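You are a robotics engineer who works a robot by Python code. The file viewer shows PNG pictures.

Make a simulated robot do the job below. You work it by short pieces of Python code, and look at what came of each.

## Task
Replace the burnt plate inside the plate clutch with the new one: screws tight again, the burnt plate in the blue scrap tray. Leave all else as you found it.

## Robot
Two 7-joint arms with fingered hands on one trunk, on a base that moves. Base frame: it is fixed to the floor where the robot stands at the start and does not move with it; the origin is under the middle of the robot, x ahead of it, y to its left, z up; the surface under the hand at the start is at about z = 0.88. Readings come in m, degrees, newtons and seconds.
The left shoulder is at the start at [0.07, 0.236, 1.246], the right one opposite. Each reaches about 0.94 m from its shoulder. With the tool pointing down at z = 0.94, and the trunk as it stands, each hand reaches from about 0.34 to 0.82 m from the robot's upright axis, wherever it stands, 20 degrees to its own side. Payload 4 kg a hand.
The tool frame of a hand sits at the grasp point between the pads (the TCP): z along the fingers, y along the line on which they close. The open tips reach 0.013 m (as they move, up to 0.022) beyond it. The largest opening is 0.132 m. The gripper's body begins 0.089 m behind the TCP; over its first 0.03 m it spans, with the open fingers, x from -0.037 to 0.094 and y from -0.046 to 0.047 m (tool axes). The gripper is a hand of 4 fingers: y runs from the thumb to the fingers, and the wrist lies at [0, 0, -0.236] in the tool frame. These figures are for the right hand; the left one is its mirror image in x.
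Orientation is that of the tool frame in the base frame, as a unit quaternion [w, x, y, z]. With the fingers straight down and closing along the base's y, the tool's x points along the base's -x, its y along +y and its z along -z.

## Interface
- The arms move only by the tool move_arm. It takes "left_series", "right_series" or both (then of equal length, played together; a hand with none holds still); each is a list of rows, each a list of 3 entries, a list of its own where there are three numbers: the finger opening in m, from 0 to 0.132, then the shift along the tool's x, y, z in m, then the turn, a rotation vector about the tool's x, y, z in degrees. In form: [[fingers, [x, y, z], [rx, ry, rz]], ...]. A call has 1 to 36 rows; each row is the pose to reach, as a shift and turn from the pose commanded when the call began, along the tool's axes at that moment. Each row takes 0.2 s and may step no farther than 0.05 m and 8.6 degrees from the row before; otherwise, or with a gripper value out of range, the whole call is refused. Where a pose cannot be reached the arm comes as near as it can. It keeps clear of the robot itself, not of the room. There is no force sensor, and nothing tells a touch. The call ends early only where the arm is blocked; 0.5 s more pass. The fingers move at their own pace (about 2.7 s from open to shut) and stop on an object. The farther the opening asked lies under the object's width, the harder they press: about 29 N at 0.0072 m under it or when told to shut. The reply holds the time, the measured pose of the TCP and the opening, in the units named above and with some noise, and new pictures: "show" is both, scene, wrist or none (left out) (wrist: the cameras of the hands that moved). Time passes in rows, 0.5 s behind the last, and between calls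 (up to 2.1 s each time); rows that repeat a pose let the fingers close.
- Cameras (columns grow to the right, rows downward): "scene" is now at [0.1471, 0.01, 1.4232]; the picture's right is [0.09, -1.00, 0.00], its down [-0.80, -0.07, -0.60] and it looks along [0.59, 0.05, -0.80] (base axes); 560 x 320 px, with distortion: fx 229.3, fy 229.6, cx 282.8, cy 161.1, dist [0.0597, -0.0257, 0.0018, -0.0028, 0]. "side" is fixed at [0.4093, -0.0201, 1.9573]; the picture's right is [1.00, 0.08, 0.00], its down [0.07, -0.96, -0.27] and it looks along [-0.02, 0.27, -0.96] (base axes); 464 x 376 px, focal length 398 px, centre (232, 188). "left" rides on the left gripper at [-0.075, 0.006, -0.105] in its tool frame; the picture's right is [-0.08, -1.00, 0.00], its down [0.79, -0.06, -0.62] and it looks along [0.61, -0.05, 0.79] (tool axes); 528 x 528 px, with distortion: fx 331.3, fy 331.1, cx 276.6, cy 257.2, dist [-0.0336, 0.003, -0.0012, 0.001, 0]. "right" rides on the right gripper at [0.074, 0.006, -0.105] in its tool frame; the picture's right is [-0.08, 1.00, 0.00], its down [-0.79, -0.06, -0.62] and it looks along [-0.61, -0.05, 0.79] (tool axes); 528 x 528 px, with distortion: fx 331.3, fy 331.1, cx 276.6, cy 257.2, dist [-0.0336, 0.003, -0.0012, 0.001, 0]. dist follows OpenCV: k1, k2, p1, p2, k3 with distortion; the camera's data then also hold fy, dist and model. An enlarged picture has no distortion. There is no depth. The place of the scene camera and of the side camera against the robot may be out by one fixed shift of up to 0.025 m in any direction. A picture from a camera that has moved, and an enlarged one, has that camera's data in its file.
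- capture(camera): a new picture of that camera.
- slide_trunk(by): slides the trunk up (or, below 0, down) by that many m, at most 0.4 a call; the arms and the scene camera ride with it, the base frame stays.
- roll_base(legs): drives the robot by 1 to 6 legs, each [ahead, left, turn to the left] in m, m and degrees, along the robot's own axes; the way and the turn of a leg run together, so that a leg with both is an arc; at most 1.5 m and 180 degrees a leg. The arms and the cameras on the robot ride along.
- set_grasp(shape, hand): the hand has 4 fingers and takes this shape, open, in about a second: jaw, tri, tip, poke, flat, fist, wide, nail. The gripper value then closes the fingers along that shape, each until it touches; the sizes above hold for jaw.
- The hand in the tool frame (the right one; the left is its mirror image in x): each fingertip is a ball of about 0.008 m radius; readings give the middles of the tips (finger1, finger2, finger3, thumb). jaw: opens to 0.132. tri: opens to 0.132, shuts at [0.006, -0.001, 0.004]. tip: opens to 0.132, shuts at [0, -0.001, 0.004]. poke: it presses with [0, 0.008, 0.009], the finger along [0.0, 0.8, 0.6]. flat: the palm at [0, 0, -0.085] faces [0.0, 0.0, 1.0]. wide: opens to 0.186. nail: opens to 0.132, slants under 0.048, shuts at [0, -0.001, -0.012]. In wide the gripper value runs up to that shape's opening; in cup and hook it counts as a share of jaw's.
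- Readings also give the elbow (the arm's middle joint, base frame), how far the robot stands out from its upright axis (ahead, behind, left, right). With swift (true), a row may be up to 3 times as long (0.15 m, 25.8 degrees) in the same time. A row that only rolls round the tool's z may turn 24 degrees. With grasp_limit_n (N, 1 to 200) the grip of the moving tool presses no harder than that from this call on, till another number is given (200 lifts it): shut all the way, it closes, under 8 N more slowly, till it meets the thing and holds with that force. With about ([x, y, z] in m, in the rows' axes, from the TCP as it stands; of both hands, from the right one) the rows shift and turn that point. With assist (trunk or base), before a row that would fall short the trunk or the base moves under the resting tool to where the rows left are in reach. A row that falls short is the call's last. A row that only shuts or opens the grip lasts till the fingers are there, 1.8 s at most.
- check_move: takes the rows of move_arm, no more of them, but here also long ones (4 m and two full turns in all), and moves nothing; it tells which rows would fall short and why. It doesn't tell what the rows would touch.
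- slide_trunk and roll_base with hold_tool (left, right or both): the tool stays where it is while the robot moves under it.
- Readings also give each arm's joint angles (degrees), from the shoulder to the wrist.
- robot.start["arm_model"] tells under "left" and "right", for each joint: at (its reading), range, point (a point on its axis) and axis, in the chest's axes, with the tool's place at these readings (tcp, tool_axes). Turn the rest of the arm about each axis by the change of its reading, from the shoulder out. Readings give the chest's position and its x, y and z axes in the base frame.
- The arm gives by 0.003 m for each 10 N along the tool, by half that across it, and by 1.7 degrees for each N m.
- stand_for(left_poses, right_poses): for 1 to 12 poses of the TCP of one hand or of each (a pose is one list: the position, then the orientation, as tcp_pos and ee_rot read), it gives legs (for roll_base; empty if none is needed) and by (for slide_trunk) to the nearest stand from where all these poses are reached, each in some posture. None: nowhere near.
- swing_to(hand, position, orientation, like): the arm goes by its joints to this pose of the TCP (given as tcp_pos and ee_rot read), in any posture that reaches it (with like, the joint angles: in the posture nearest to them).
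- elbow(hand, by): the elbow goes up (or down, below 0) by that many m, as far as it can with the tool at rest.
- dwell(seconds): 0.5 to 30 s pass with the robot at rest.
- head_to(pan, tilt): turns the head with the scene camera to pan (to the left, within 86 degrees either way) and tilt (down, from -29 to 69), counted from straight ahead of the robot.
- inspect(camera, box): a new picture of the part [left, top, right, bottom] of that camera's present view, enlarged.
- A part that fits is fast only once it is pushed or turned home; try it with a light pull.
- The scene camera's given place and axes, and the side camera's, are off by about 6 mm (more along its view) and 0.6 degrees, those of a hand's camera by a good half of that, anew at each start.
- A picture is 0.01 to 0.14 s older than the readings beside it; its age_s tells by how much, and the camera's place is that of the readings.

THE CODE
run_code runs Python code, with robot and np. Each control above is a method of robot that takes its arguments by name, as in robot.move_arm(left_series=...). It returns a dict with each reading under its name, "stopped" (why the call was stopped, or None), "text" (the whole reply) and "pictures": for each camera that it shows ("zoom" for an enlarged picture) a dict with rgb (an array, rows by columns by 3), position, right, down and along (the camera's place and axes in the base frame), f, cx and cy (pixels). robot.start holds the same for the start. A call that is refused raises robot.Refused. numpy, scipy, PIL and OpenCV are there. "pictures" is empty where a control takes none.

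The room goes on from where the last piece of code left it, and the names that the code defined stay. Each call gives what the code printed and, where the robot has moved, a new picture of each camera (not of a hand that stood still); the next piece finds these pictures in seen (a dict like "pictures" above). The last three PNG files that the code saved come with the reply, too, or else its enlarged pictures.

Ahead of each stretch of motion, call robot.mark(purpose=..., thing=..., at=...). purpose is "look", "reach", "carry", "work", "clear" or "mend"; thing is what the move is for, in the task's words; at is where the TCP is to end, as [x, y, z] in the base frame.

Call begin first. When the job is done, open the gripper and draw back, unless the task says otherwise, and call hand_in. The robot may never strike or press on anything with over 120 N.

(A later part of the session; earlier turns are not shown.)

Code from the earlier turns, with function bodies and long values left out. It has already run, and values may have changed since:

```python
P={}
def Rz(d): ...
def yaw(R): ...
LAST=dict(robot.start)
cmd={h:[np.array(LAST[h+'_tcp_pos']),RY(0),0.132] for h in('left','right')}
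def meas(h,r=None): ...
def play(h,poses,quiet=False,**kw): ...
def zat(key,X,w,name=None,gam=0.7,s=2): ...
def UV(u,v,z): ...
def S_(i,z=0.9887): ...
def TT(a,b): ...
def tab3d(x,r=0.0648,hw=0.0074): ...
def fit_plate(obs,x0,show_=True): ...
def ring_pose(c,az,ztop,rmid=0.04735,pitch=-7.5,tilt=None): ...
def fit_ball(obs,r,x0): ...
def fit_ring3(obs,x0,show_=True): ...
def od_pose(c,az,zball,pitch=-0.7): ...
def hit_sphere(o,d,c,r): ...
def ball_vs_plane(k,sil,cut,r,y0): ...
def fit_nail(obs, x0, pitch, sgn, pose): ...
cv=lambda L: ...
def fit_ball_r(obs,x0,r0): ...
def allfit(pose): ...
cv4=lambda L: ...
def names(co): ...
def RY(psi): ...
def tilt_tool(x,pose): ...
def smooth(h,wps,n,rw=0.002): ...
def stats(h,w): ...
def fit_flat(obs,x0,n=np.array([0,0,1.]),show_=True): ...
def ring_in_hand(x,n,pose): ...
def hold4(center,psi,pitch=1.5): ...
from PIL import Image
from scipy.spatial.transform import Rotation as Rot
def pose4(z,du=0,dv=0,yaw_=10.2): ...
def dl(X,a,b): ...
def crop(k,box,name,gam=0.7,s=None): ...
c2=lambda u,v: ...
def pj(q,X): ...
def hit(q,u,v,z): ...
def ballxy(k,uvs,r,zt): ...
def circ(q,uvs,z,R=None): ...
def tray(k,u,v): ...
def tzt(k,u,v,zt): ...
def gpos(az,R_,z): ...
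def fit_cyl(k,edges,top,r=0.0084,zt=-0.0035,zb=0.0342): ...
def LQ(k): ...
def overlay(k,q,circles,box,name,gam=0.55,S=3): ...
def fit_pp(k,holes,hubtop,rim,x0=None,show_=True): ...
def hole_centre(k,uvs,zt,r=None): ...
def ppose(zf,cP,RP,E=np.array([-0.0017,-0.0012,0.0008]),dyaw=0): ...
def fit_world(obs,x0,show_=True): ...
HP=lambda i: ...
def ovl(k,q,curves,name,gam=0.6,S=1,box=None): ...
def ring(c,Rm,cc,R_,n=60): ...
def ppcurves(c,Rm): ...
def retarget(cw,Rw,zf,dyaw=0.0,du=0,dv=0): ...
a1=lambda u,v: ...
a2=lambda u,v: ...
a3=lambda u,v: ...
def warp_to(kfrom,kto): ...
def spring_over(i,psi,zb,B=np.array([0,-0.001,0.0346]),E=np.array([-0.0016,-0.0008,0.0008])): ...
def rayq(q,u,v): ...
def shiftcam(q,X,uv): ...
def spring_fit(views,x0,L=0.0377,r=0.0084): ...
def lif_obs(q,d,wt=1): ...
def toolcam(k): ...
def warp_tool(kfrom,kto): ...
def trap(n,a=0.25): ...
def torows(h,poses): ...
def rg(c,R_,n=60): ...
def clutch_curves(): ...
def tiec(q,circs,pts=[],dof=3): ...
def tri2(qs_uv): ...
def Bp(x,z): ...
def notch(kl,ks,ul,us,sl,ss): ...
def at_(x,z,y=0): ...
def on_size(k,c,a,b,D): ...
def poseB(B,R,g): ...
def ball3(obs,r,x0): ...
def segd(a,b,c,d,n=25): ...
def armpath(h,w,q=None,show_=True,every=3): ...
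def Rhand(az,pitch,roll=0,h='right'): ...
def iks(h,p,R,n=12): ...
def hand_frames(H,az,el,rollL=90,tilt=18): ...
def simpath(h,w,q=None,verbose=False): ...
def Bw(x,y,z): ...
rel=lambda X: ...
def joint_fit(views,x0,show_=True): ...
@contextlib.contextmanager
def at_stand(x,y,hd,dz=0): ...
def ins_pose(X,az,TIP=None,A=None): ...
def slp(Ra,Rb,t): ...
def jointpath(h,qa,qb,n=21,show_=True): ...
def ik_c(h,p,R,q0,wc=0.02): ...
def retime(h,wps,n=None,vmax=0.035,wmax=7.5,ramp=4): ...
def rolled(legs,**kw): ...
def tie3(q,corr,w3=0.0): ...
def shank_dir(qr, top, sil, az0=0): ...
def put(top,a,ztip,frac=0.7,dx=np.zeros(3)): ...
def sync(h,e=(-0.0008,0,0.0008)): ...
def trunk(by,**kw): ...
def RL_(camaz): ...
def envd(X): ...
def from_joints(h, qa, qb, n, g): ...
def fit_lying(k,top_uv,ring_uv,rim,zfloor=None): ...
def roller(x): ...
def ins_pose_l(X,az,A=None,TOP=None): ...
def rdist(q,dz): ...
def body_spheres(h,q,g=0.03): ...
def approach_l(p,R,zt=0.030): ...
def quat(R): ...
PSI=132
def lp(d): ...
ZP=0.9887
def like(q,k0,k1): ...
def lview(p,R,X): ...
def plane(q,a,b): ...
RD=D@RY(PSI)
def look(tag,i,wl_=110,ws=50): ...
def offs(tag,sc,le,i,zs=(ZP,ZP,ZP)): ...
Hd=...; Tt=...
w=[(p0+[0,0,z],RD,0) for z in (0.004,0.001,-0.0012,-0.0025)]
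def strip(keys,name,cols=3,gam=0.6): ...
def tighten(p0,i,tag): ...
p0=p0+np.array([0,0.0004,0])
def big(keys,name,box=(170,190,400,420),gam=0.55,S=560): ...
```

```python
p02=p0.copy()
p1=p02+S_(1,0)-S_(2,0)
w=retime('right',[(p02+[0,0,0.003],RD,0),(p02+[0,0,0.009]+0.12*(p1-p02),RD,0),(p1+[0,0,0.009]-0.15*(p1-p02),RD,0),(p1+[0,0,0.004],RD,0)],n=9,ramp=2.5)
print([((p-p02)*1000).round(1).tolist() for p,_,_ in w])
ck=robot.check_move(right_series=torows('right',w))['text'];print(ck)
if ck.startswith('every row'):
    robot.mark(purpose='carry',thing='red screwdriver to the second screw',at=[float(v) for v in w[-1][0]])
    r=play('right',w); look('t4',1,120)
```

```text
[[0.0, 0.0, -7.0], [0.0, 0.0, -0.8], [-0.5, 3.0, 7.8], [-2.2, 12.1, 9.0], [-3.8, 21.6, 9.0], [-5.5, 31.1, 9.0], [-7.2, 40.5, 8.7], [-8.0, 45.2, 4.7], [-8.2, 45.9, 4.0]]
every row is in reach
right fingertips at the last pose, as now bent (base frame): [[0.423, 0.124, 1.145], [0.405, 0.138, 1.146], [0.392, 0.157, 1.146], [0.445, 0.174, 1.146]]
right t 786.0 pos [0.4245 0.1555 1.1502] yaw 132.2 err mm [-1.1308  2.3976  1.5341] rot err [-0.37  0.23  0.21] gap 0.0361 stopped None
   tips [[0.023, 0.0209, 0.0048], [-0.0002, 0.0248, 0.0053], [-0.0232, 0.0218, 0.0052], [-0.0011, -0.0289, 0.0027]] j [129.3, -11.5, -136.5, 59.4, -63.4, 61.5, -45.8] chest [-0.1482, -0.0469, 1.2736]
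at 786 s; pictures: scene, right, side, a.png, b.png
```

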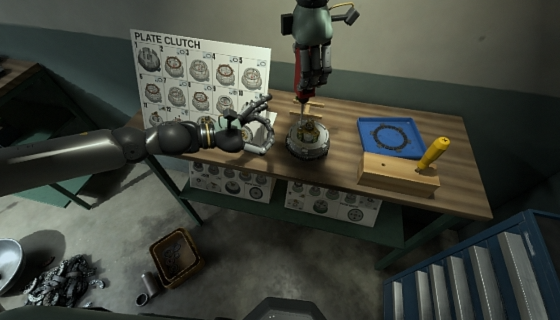

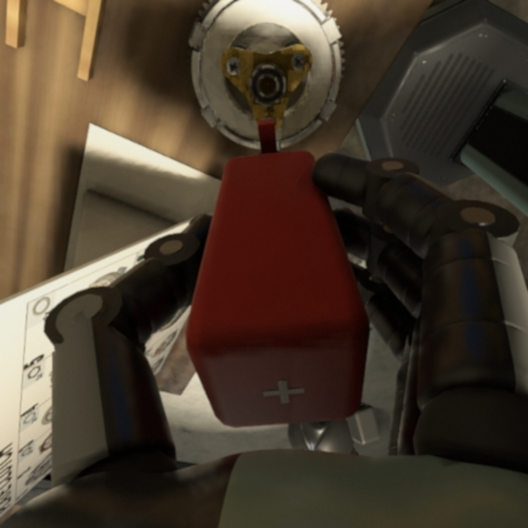

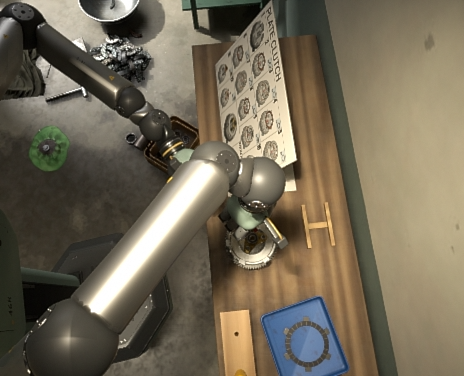

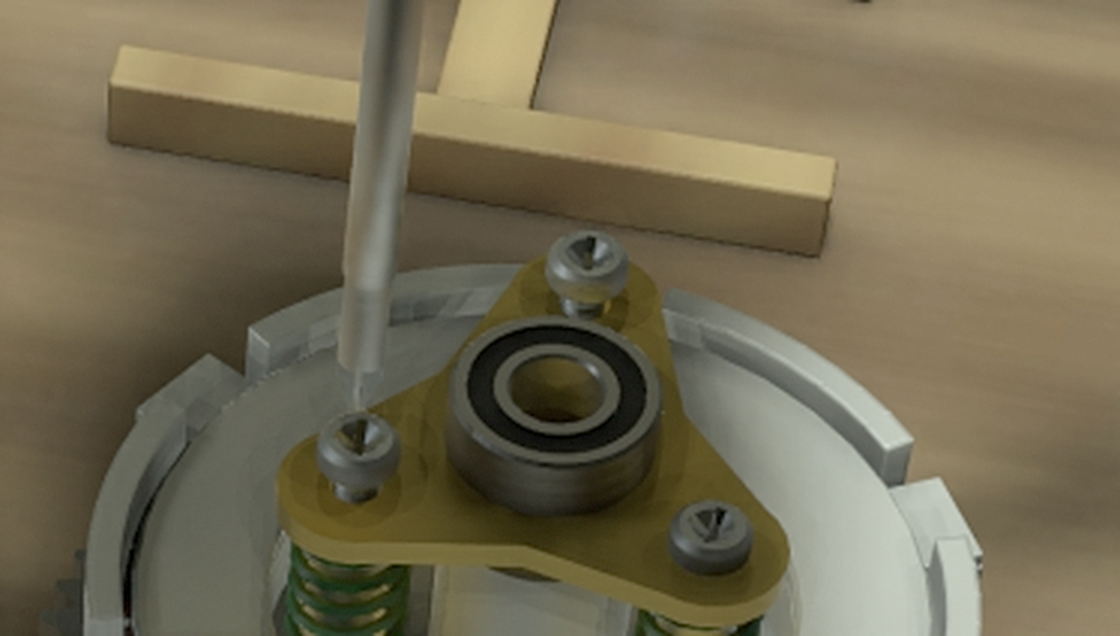

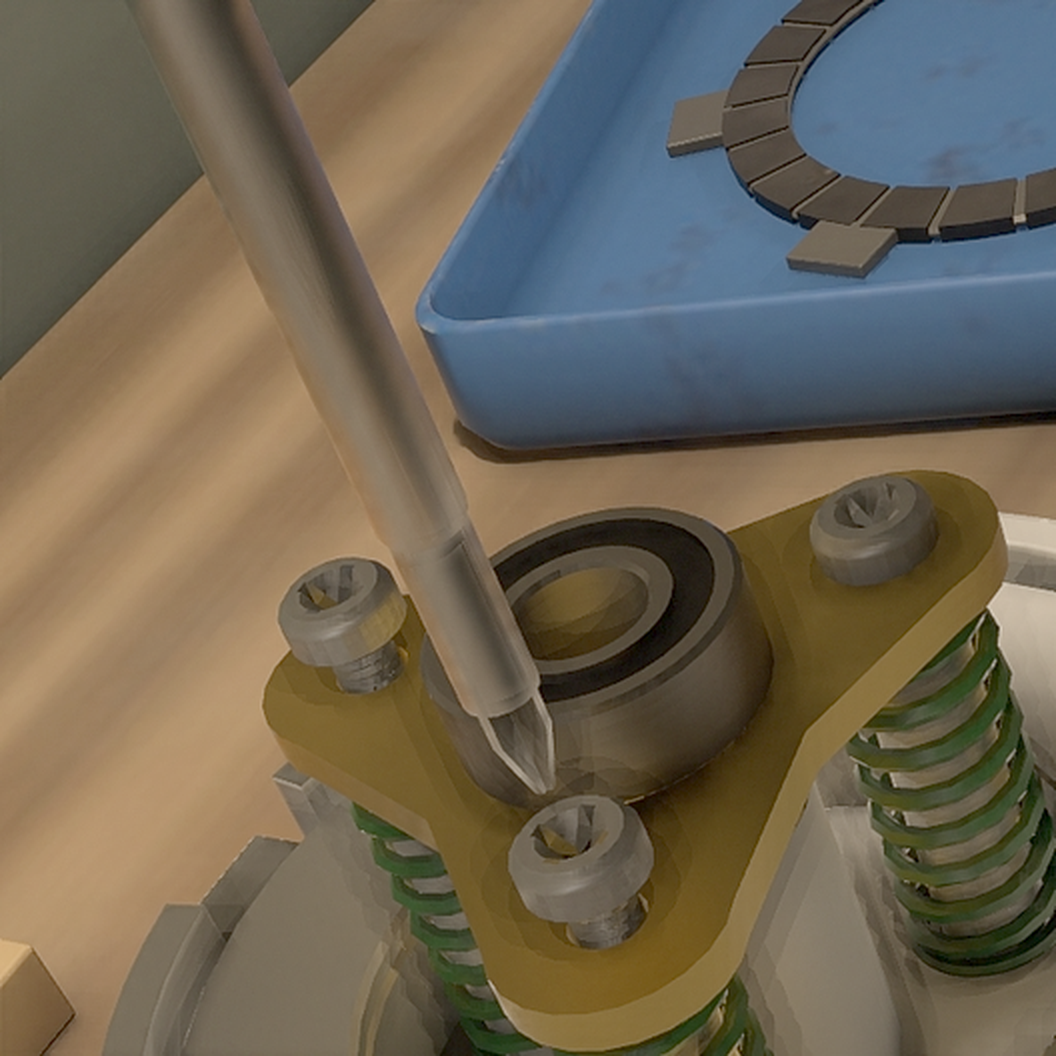

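```python
ZT=0.9837
Tt,Hd=offs('t4',{0:(587,254),1:(359,436),2:(712,523),'b':(556,387),'t':(357,412),'s':(395,0)},{0:(335,587),1:(573,831),2:(868,507),'b':(578,610),'t':(545,794),'s':(189,0)},1,zs=(ZP,ZP,ZT))
if np.linalg.norm((Tt-Hd)[:2])<0.002:
    p0=cmd['right'][0]-(Tt-Hd)
    w=[(p0+[0,0,z],RD,0) for z in (0.002,-0.0005,-0.0022)]
    robot.mark(purpose='work',thing='second screw',at=[float(v) for v in w[-1][0]])
    r=play('right',w)
    look('t5',1,120)
```

```text
tie3 mm [-14.25   2.58 -15.42] [ 0.2 -0.7 -0.4 -1.5 -0.3 -0.4  0.6  2.6 -0. ]
tie3 mm [-1.84  3.86  5.8 ] [-0.5  1.6 -3.2 -0.6 -0.3 -1.   4.3  0.1  0. ]
tip [0.4234 0.1569 0.9927] [array([-0.3, -1.2]), array([1.1, 1.2])] head [0.4231 0.1563 0.9886] [array([-0.4, -0. ]), array([-0.5, -0.1])] tip-head mm [0.28 0.63 4.02]
axis [ 0.0063  0.0049 -1.    ]
right t 786.9 pos [0.4248 0.1549 1.1445] yaw 132.2 err mm [-0.5461  2.4308  2.0588] rot err [-0.37  0.23  0.21] gap 0.0361 stopped None
   tips [[0.023, 0.0209, 0.0048], [-0.0002, 0.0248, 0.0053], [-0.0232, 0.0218, 0.0052], [-0.0011, -0.0289, 0.0027]] j [128.7, -11.0, -135.9, 60.0, -63.3, 60.3, -45.4] chest [-0.1483, -0.0468, 1.2736]
at 787 s; pictures: scene, right, side, a.png, b.png
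```

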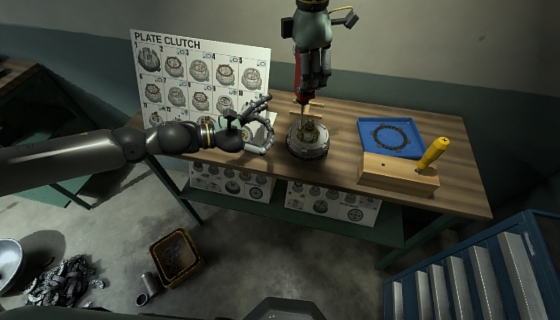

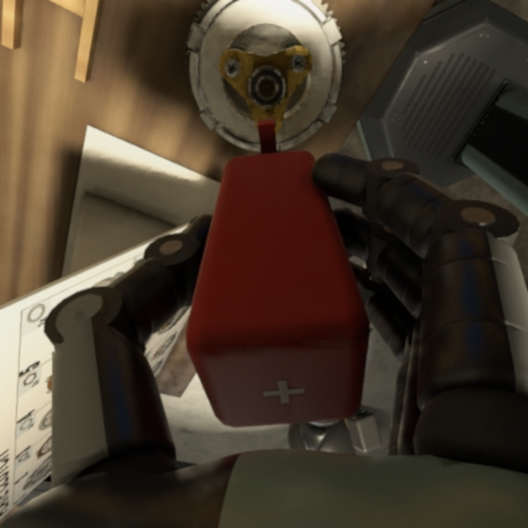

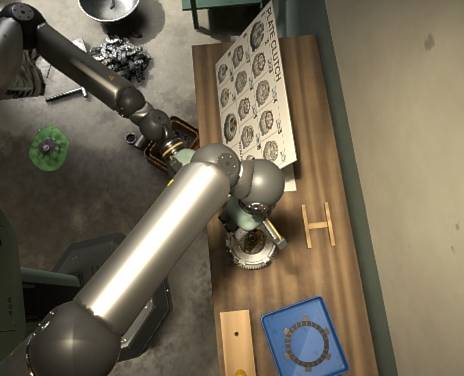

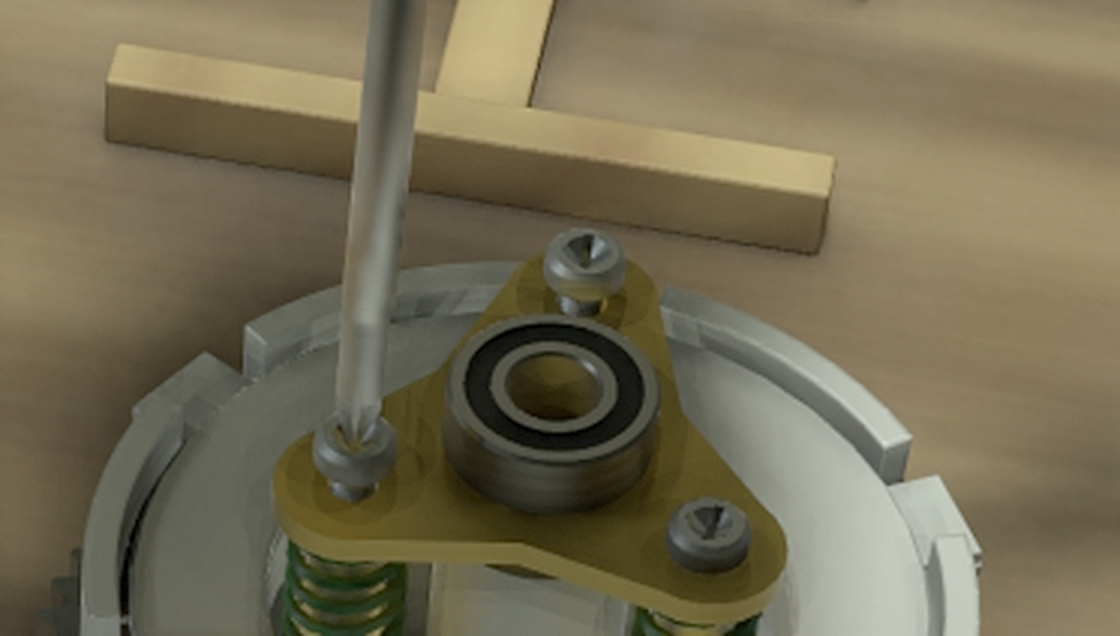

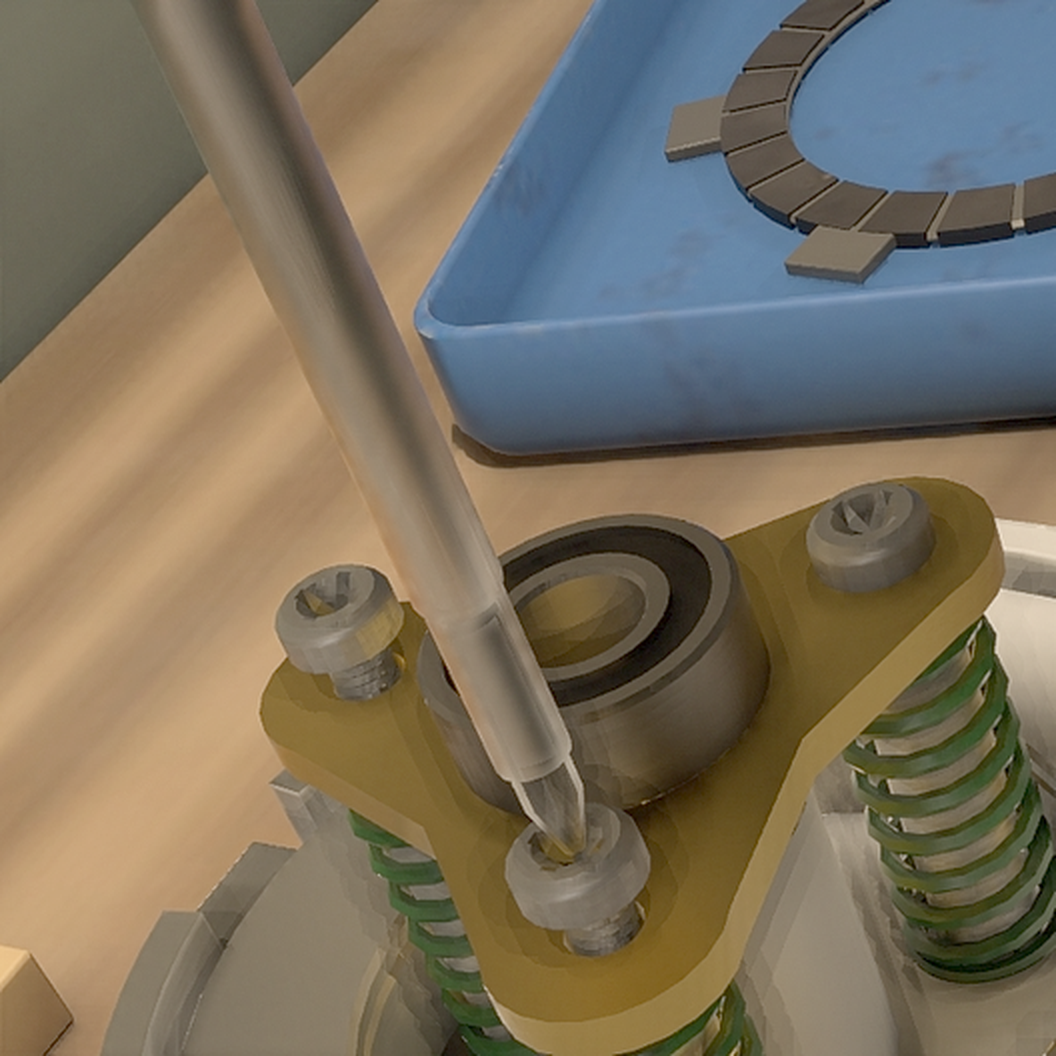

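```python
robot.mark(purpose='work',thing='second screw',at=[float(v) for v in p0+[0,0,-0.0153]])
tighten(p0,1,'tb')
big(['le_tb2','le_tb3','le_tb4'],'a.png',(150,170,410,430))
```

```text
[(786.9, np.float64(-0.1), np.float64(132.21), 0.0361), (788.6, np.float64(-4.4), np.float64(132.21), 0.0365), (790.0, np.float64(-6.6), np.float64(132.21), 0.0365), (791.2, np.float64(-6.9), np.float64(132.47), 0.0366), (792.7, np.float64(-6.4), np.float64(132.32), 0.0365)]
at 793 s; pictures: scene, right, side, c.png, a.png
```

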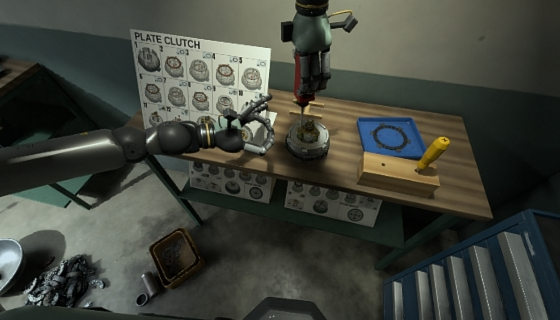

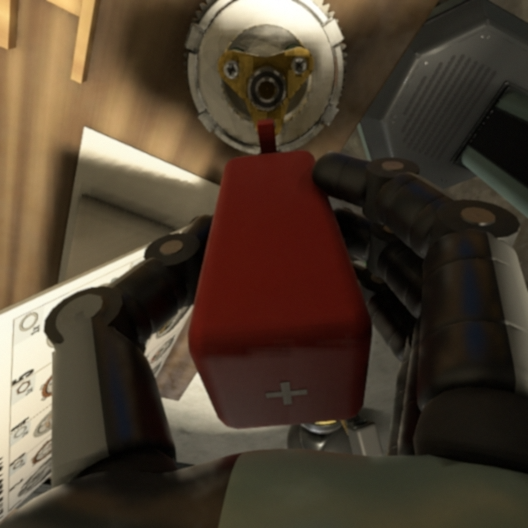

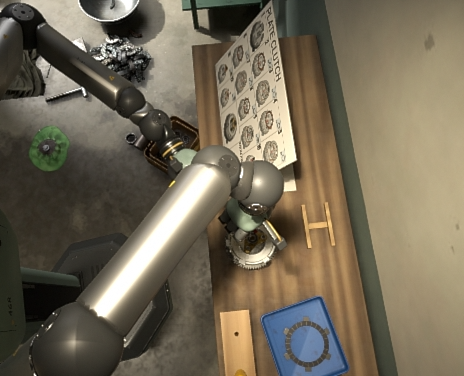

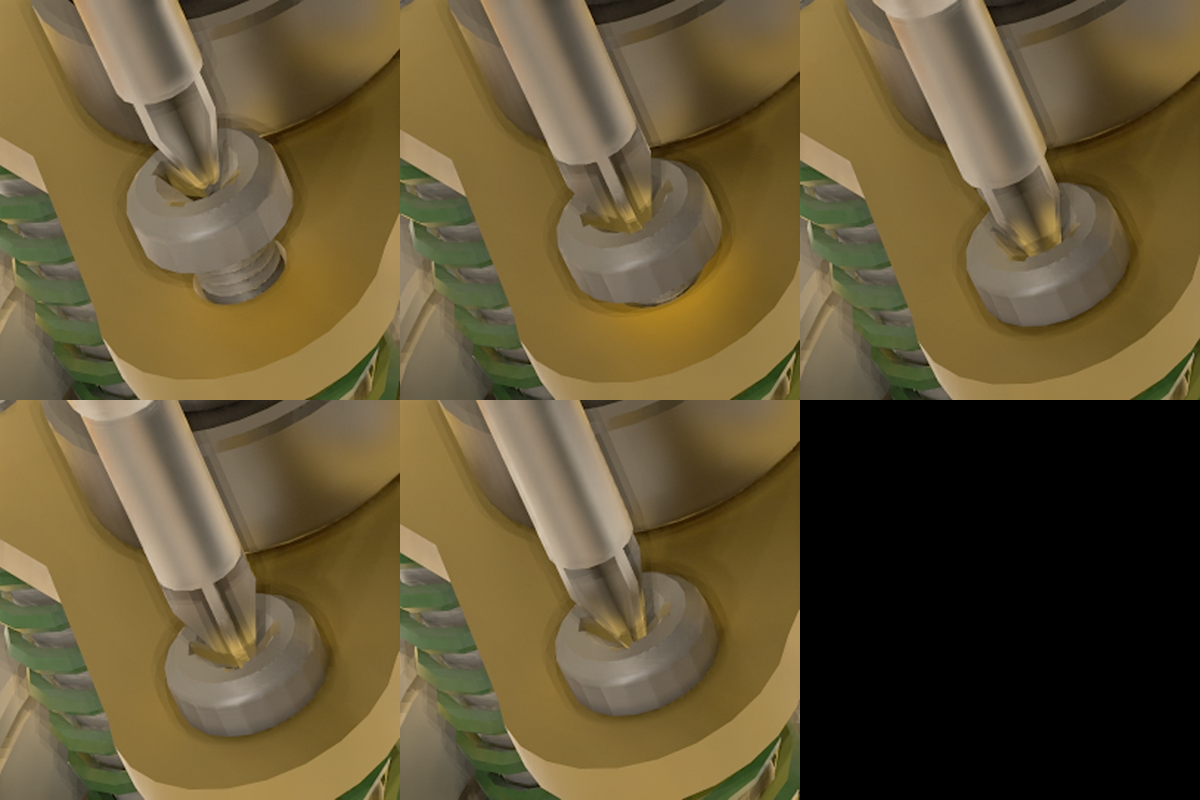

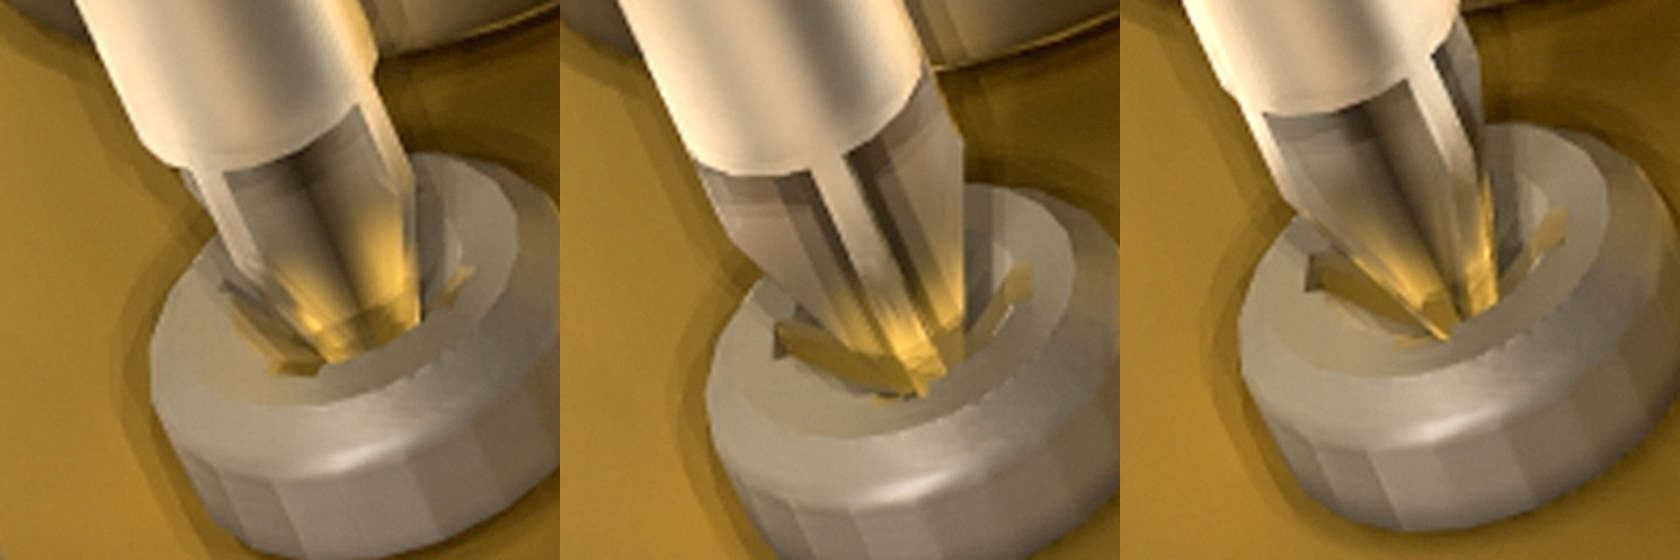

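```python
p01=p0.copy()
p1=p01+S_(0,0)-S_(1,0)
w=retime('right',[(p01+[0,0,0.003],RD,0),(p01+[0,0,0.009]+0.12*(p1-p01),RD,0),(p1+[0,0,0.009]-0.15*(p1-p01),RD,0),(p1+[0,0,0.004],RD,0)],n=9,ramp=2.5)
ck=robot.check_move(right_series=torows('right',w+[(p1+[0,0,-0.016],RD,0)]))['text'];print(ck)
if ck.startswith('every row'):
    robot.mark(purpose='carry',thing='red screwdriver to the third screw',at=[float(v) for v in w[-1][0]])
    r=play('right',w); look('t6',0,120)
```

```text
every row is in reach
right fingertips at the last pose, as now bent (base frame): [[0.467, 0.107, 1.125], [0.448, 0.122, 1.126], [0.435, 0.141, 1.126], [0.489, 0.158, 1.127]]
right t 794.8 pos [0.4676 0.1382 1.1495] yaw 132.2 err mm [-1.5562  1.5898  0.8588] rot err [-0.31  0.08  0.21] gap 0.0365 stopped None
   tips [[0.023, 0.0209, 0.0048], [-0.0002, 0.0248, 0.0053], [-0.0232, 0.0218, 0.0052], [-0.0001, -0.03, 0.0019]] j [126.6, -13.5, -146.3, 51.2, -59.5, 68.3, -49.9] chest [-0.1486, -0.0462, 1.2739]
at 795 s; pictures: scene, right, side, a.png, b.png
```

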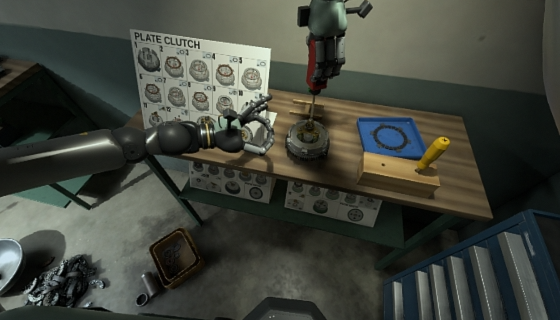

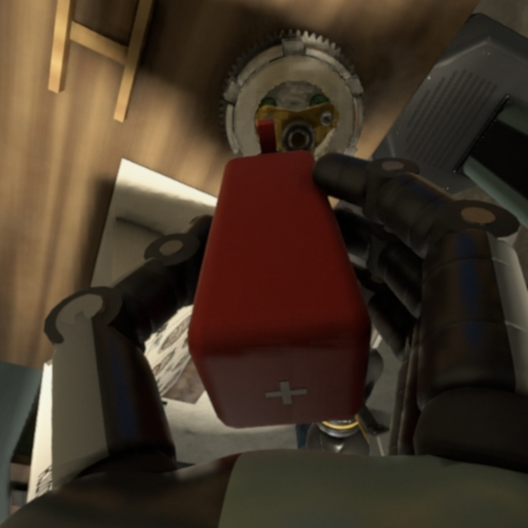

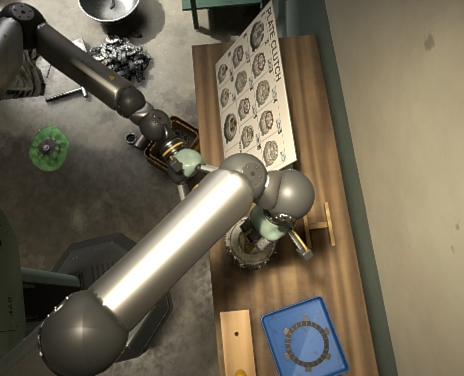

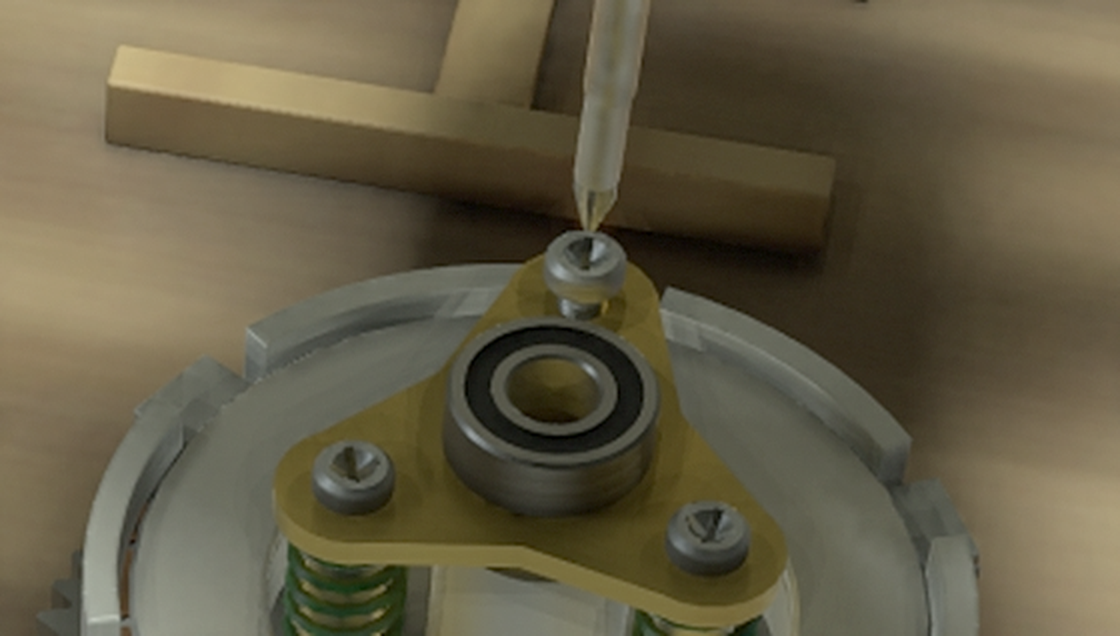

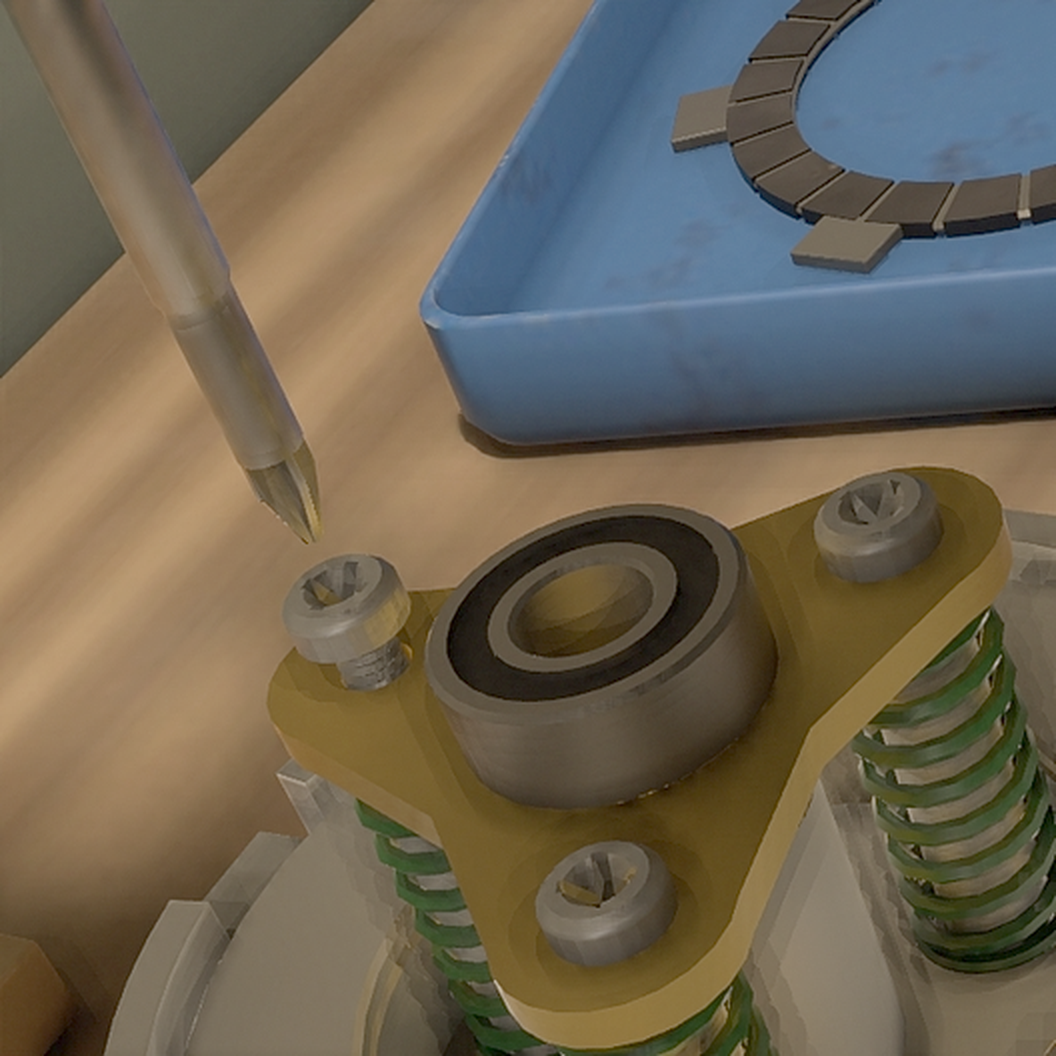

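```python
Tt,Hd=offs('t6',{0:(586,255),1:(355,465),2:(709,524),'b':(554,388),'t':(589,233),'s':(621,0)},{0:(339,583),1:(598,876),2:(872,503),'b':(583,607),'t':(312,543),'s':(60,0)},0,zs=(ZP,ZT,ZT))
if np.linalg.norm((Tt-Hd)[:2])<0.002:
    p0=cmd['right'][0]-(Tt-Hd)
    w=[(p0+[0,0,z],RD,0) for z in (0.002,-0.0005,-0.0022)]
    robot.mark(purpose='work',thing='third screw',at=[float(v) for v in w[-1][0]])
    r=play('right',w)
    look('t7',0,120)
```

```text
tie3 mm [-14.11   2.57 -16.38] [-0.7 -0.4 -0.5 -2.   0.5 -0.4  0.7  2.8 -0. ]
tie3 mm [-2.05  4.36  4.99] [-1.1  1.8 -1.9 -0.7 -0.2 -0.5  3.2 -0.5  0. ]
tip [0.4675 0.1405 0.9927] [array([ 0.2, -3. ]), array([3.7, 2.6])] head [0.467  0.1404 0.9888] [array([ 0.1, -0.3]), array([0. , 0.2])] tip-head mm [0.47 0.15 3.95]
axis [ 0.0301  0.0102 -0.9995]
right t 795.8 pos [0.4671 0.1381 1.1428] yaw 132.2 err mm [-1.5812  1.6393  0.3136] rot err [-0.31  0.08  0.21] gap 0.0365 stopped None
   tips [[0.023, 0.0209, 0.0048], [-0.0002, 0.0248, 0.0053], [-0.0232, 0.0218, 0.0052], [-0.0001, -0.03, 0.0019]] j [126.3, -12.9, -145.2, 52.2, -59.7, 66.8, -49.6] chest [-0.1485, -0.0462, 1.2739]
at 796 s; pictures: scene, right, side, a.png, b.png
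```

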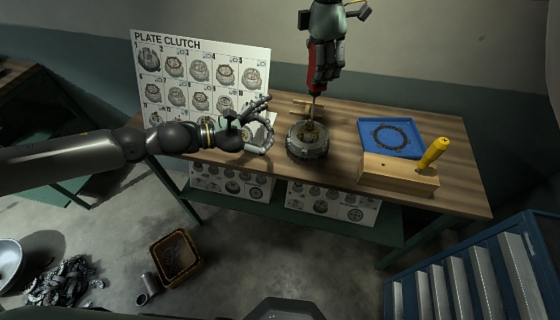

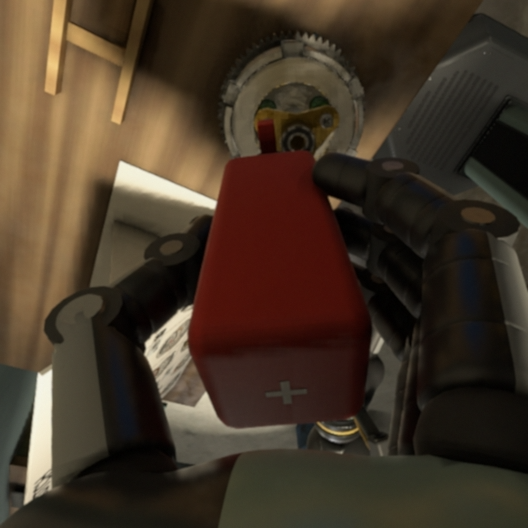

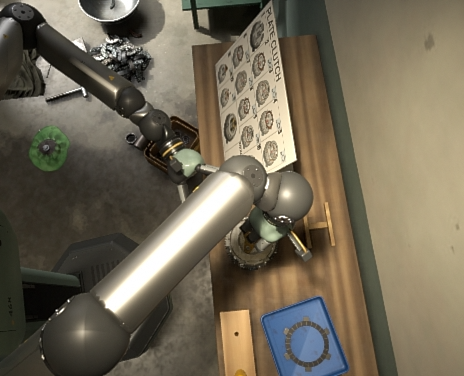

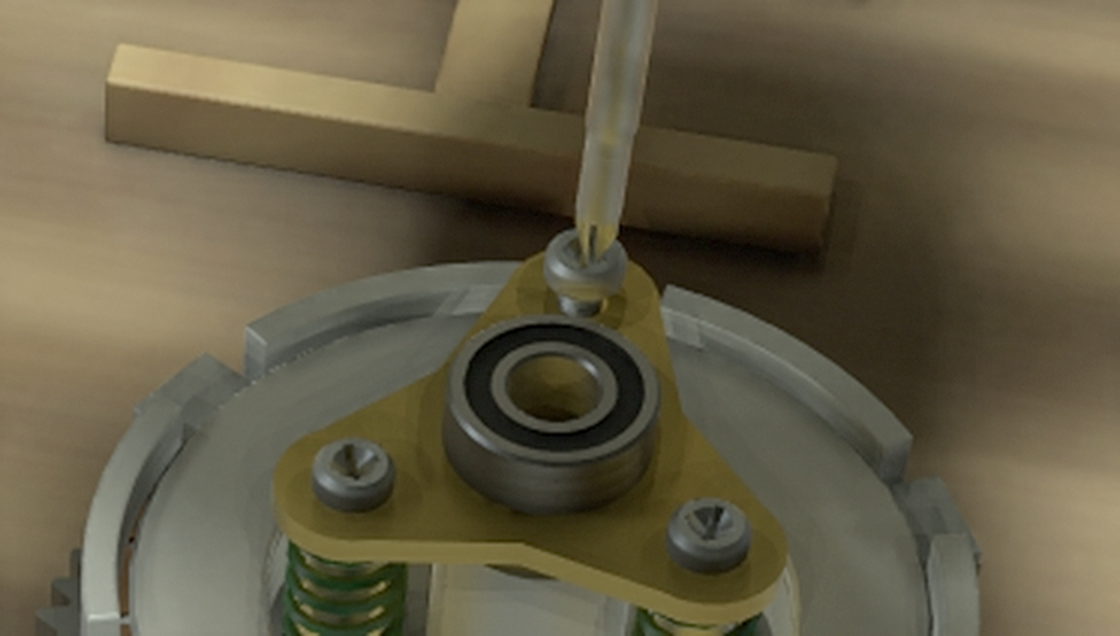

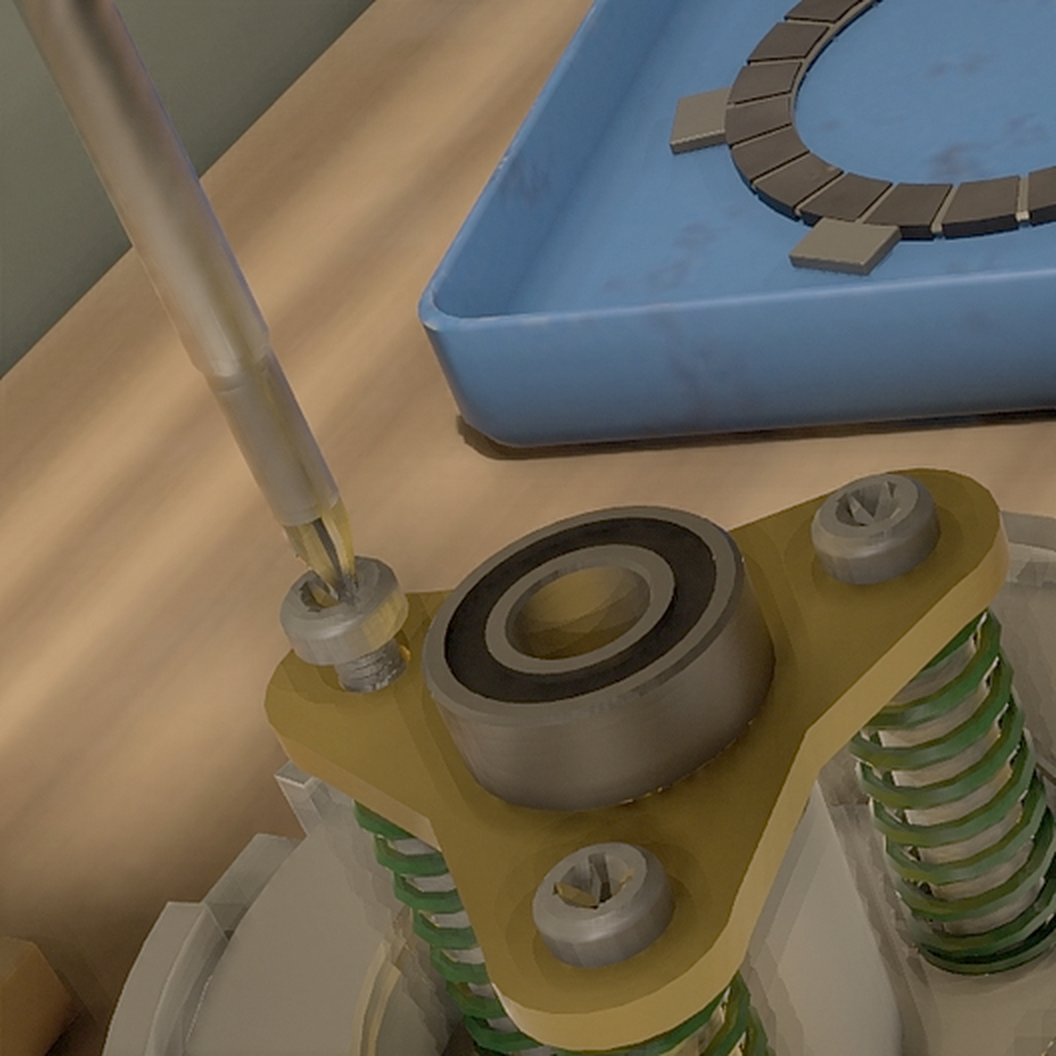

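```python
p0=p0+np.array([-0.0002,0.0007,0])
robot.mark(purpose='work',thing='third screw',at=[float(v) for v in p0+[0,0,-0.0153]])
tighten(p0,0,'tc')
big(['le_tc2','le_tc3','le_tc4'],'a.png',(160,180,410,430))
```

```text
[(795.8, np.float64(-1.9), np.float64(132.21), 0.0365), (797.7, np.float64(-5.1), np.float64(132.11), 0.0365), (799.2, np.float64(-7.1), np.float64(132.1), 0.0365), (800.4, np.float64(-9.4), np.float64(132.47), 0.0366), (801.8, np.float64(-6.2), np.float64(132.31), 0.0366)]
at 802 s; pictures: scene, right, side, c.png, a.png
```

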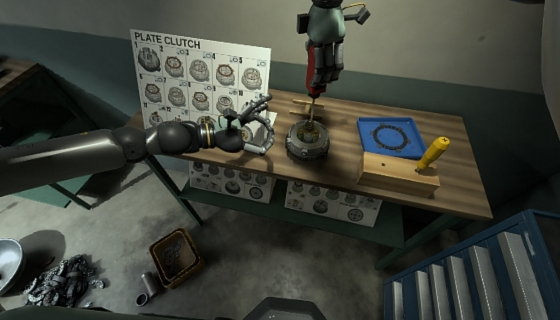

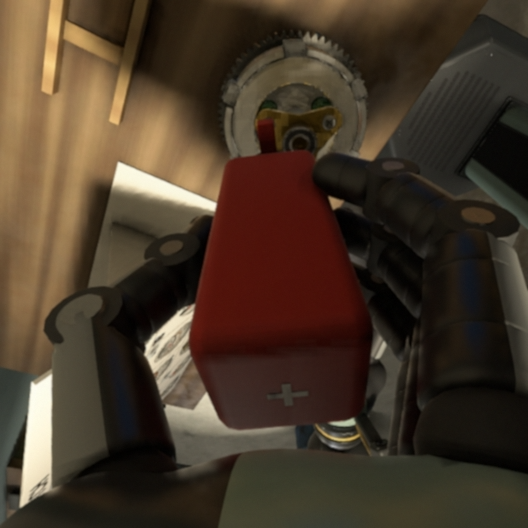

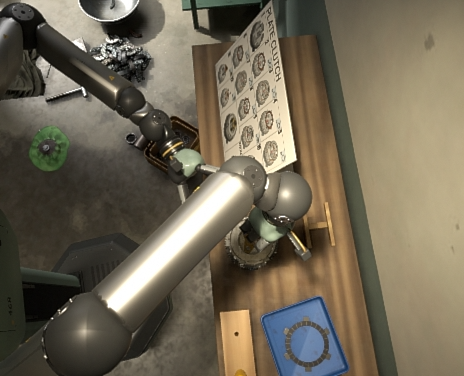

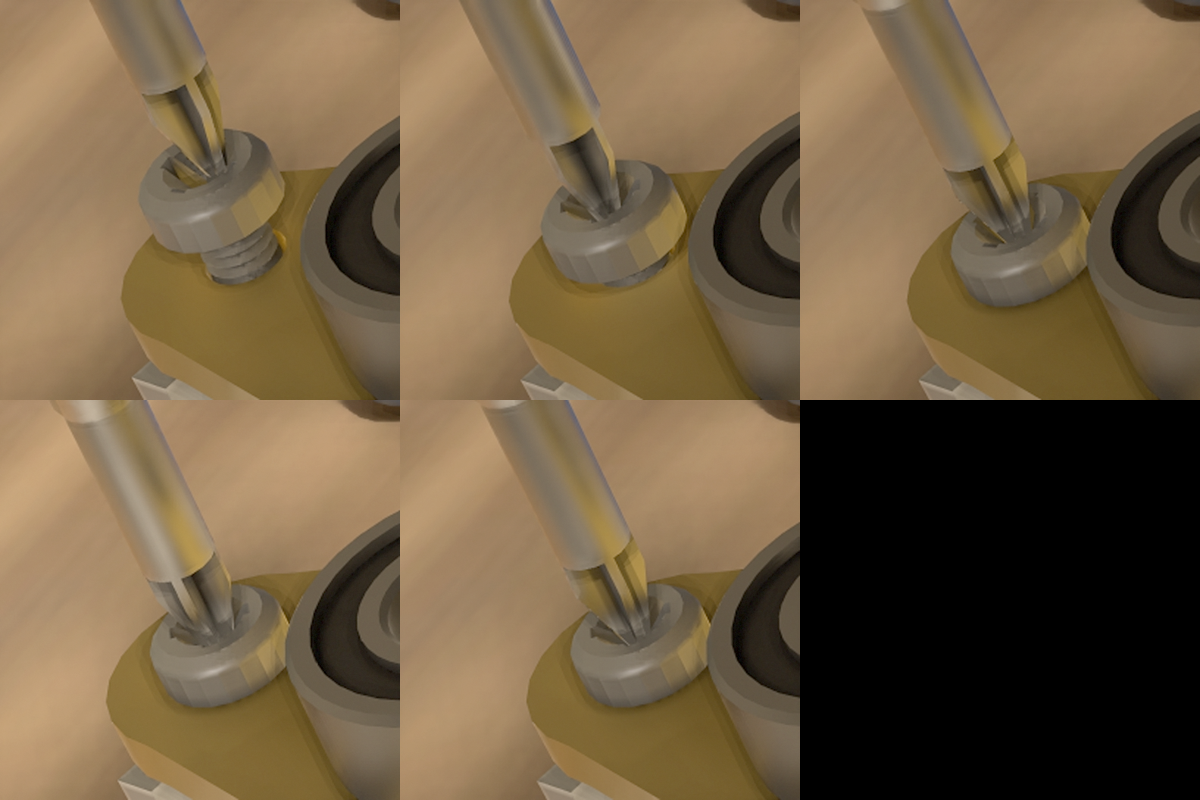

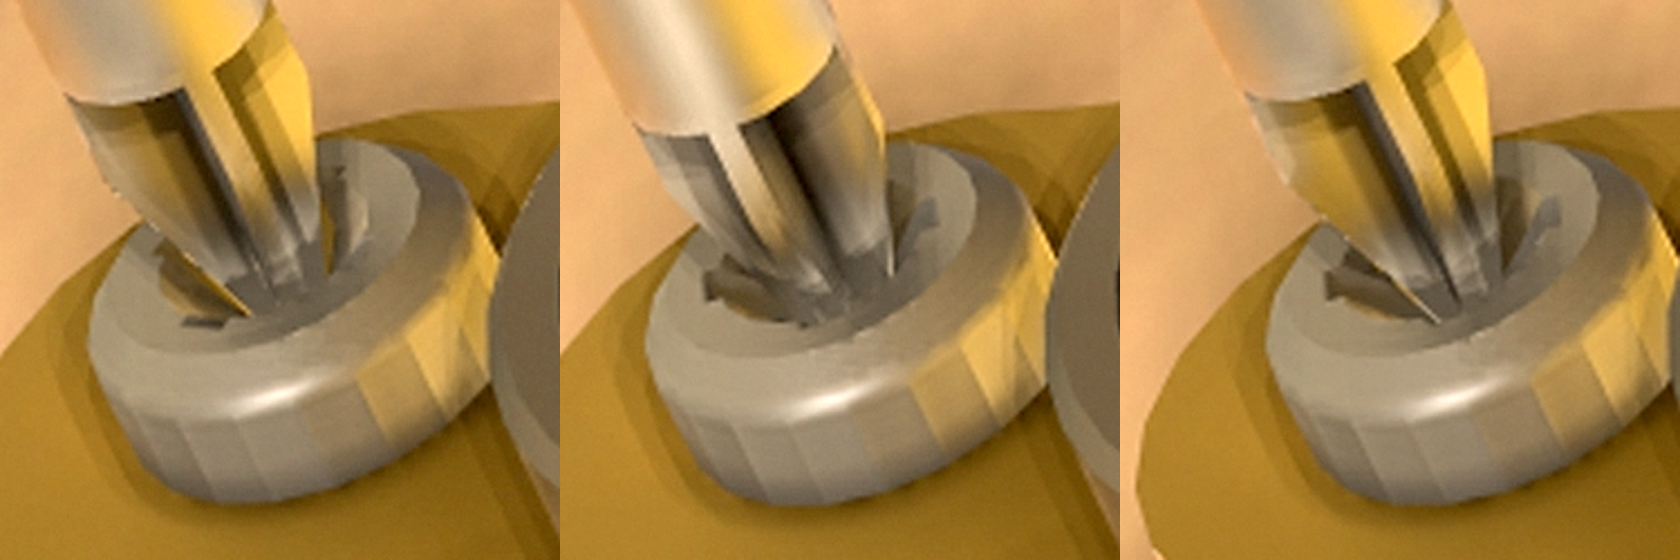

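```python
p00=p0.copy()
tipo=S_(0,ZP)-p00                      # tip from the commanded TCP
ax=np.array([0.022,0.012,-1.]); ax/=np.linalg.norm(ax); D2=Rot.from_rotvec(np.cross(ax,[0,0,-1.])).as_matrix()
eb=np.array([-0.0015,0.0015,0.0005])   # the arm's usual offset, fixed in the base frame
tip_tool=RD.T@(tipo-eb); print('tip in tool',tip_tool*1000)
RB=Rz(10-PSI)@D2@RD
HB=np.array([0.4172,-0.0898,0.9503])
pB=HB+[0,0,0.008]-RB@tip_tool-eb
wps=[(p00+[0,0,0.006],RD,0),(p00+[-0.002,-0.008,0.018],slp(RD,RB,0.04),0),(np.array([0.447,0.04,1.168]),slp(RD,RB,0.5),0),(pB+[0.004,0.025,0.028],slp(RD,RB,0.95),0),(pB,RB,0)]
w=retime('right',wps,vmax=0.025,wmax=8.0,ramp=3)
print(len(w),[(p+R@tip_tool+eb).round(3).tolist() for p,R,_ in w])
ck=robot.check_move(right_series=torows('right',w))['text'];print(ck)
if ck.startswith('every row'):
    robot.mark(purpose='carry',thing='red screwdriver back to its block',at=[float(v) for v in pB])
    r=play('right',w)
    zat('sc_b1',HB+[0,0,0.02],50,'a.png'); zat('le_b1',HB+[0,0,0.015],90,'b.png'); zat('le_v1',UV(0,0,0.975),170,'c.png',0.6)
```

```text
tip in tool [  0.4212  -6.2802 156.3709]
20 [[0.467, 0.141, 0.983], [0.467, 0.141, 0.995], [0.464, 0.13, 1.007], [0.462, 0.12, 1.009], [0.46, 0.108, 1.01], [0.457, 0.096, 1.011], [0.454, 0.083, 1.011], [0.452, 0.07, 1.012], [0.449, 0.057, 1.012], [0.446, 0.043, 1.012], [0.442, 0.028, 1.011], [0.439, 0.012, 1.009], [0.434, -0.005, 1.006], [0.43, -0.021, 1.002], [0.427, -0.037, 0.997], [0.423, -0.052, 0.992], [0.421, -0.066, 0.986], [0.418, -0.082, 0.97], [0.417, -0.089, 0.96], [0.417, -0.09, 0.958]]
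every row is in reach
right fingertips at the last pose, as now bent (base frame): [[0.389, -0.076, 1.112], [0.411, -0.068, 1.113], [0.434, -0.067, 1.113], [0.42, -0.121, 1.113]]
right t 806.9 pos [ 0.4137 -0.0926  1.1168] yaw 10.1 err mm [-3.2477  1.5431  2.5381] rot err [-0.32  0.08  0.1 ] gap 0.0365 stopped None
   tips [[0.023, 0.0209, 0.0048], [-0.0002, 0.0248, 0.0053], [-0.0232, 0.0218, 0.0052], [-0.0002, -0.0283, 0.002]] j [133.6, 37.2, -124.3, 105.4, -72.4, 30.8, 71.4] chest [-0.1484, -0.0484, 1.275]
at 807 s; pictures: scene, right, side, a.png, b.png, c.png
```

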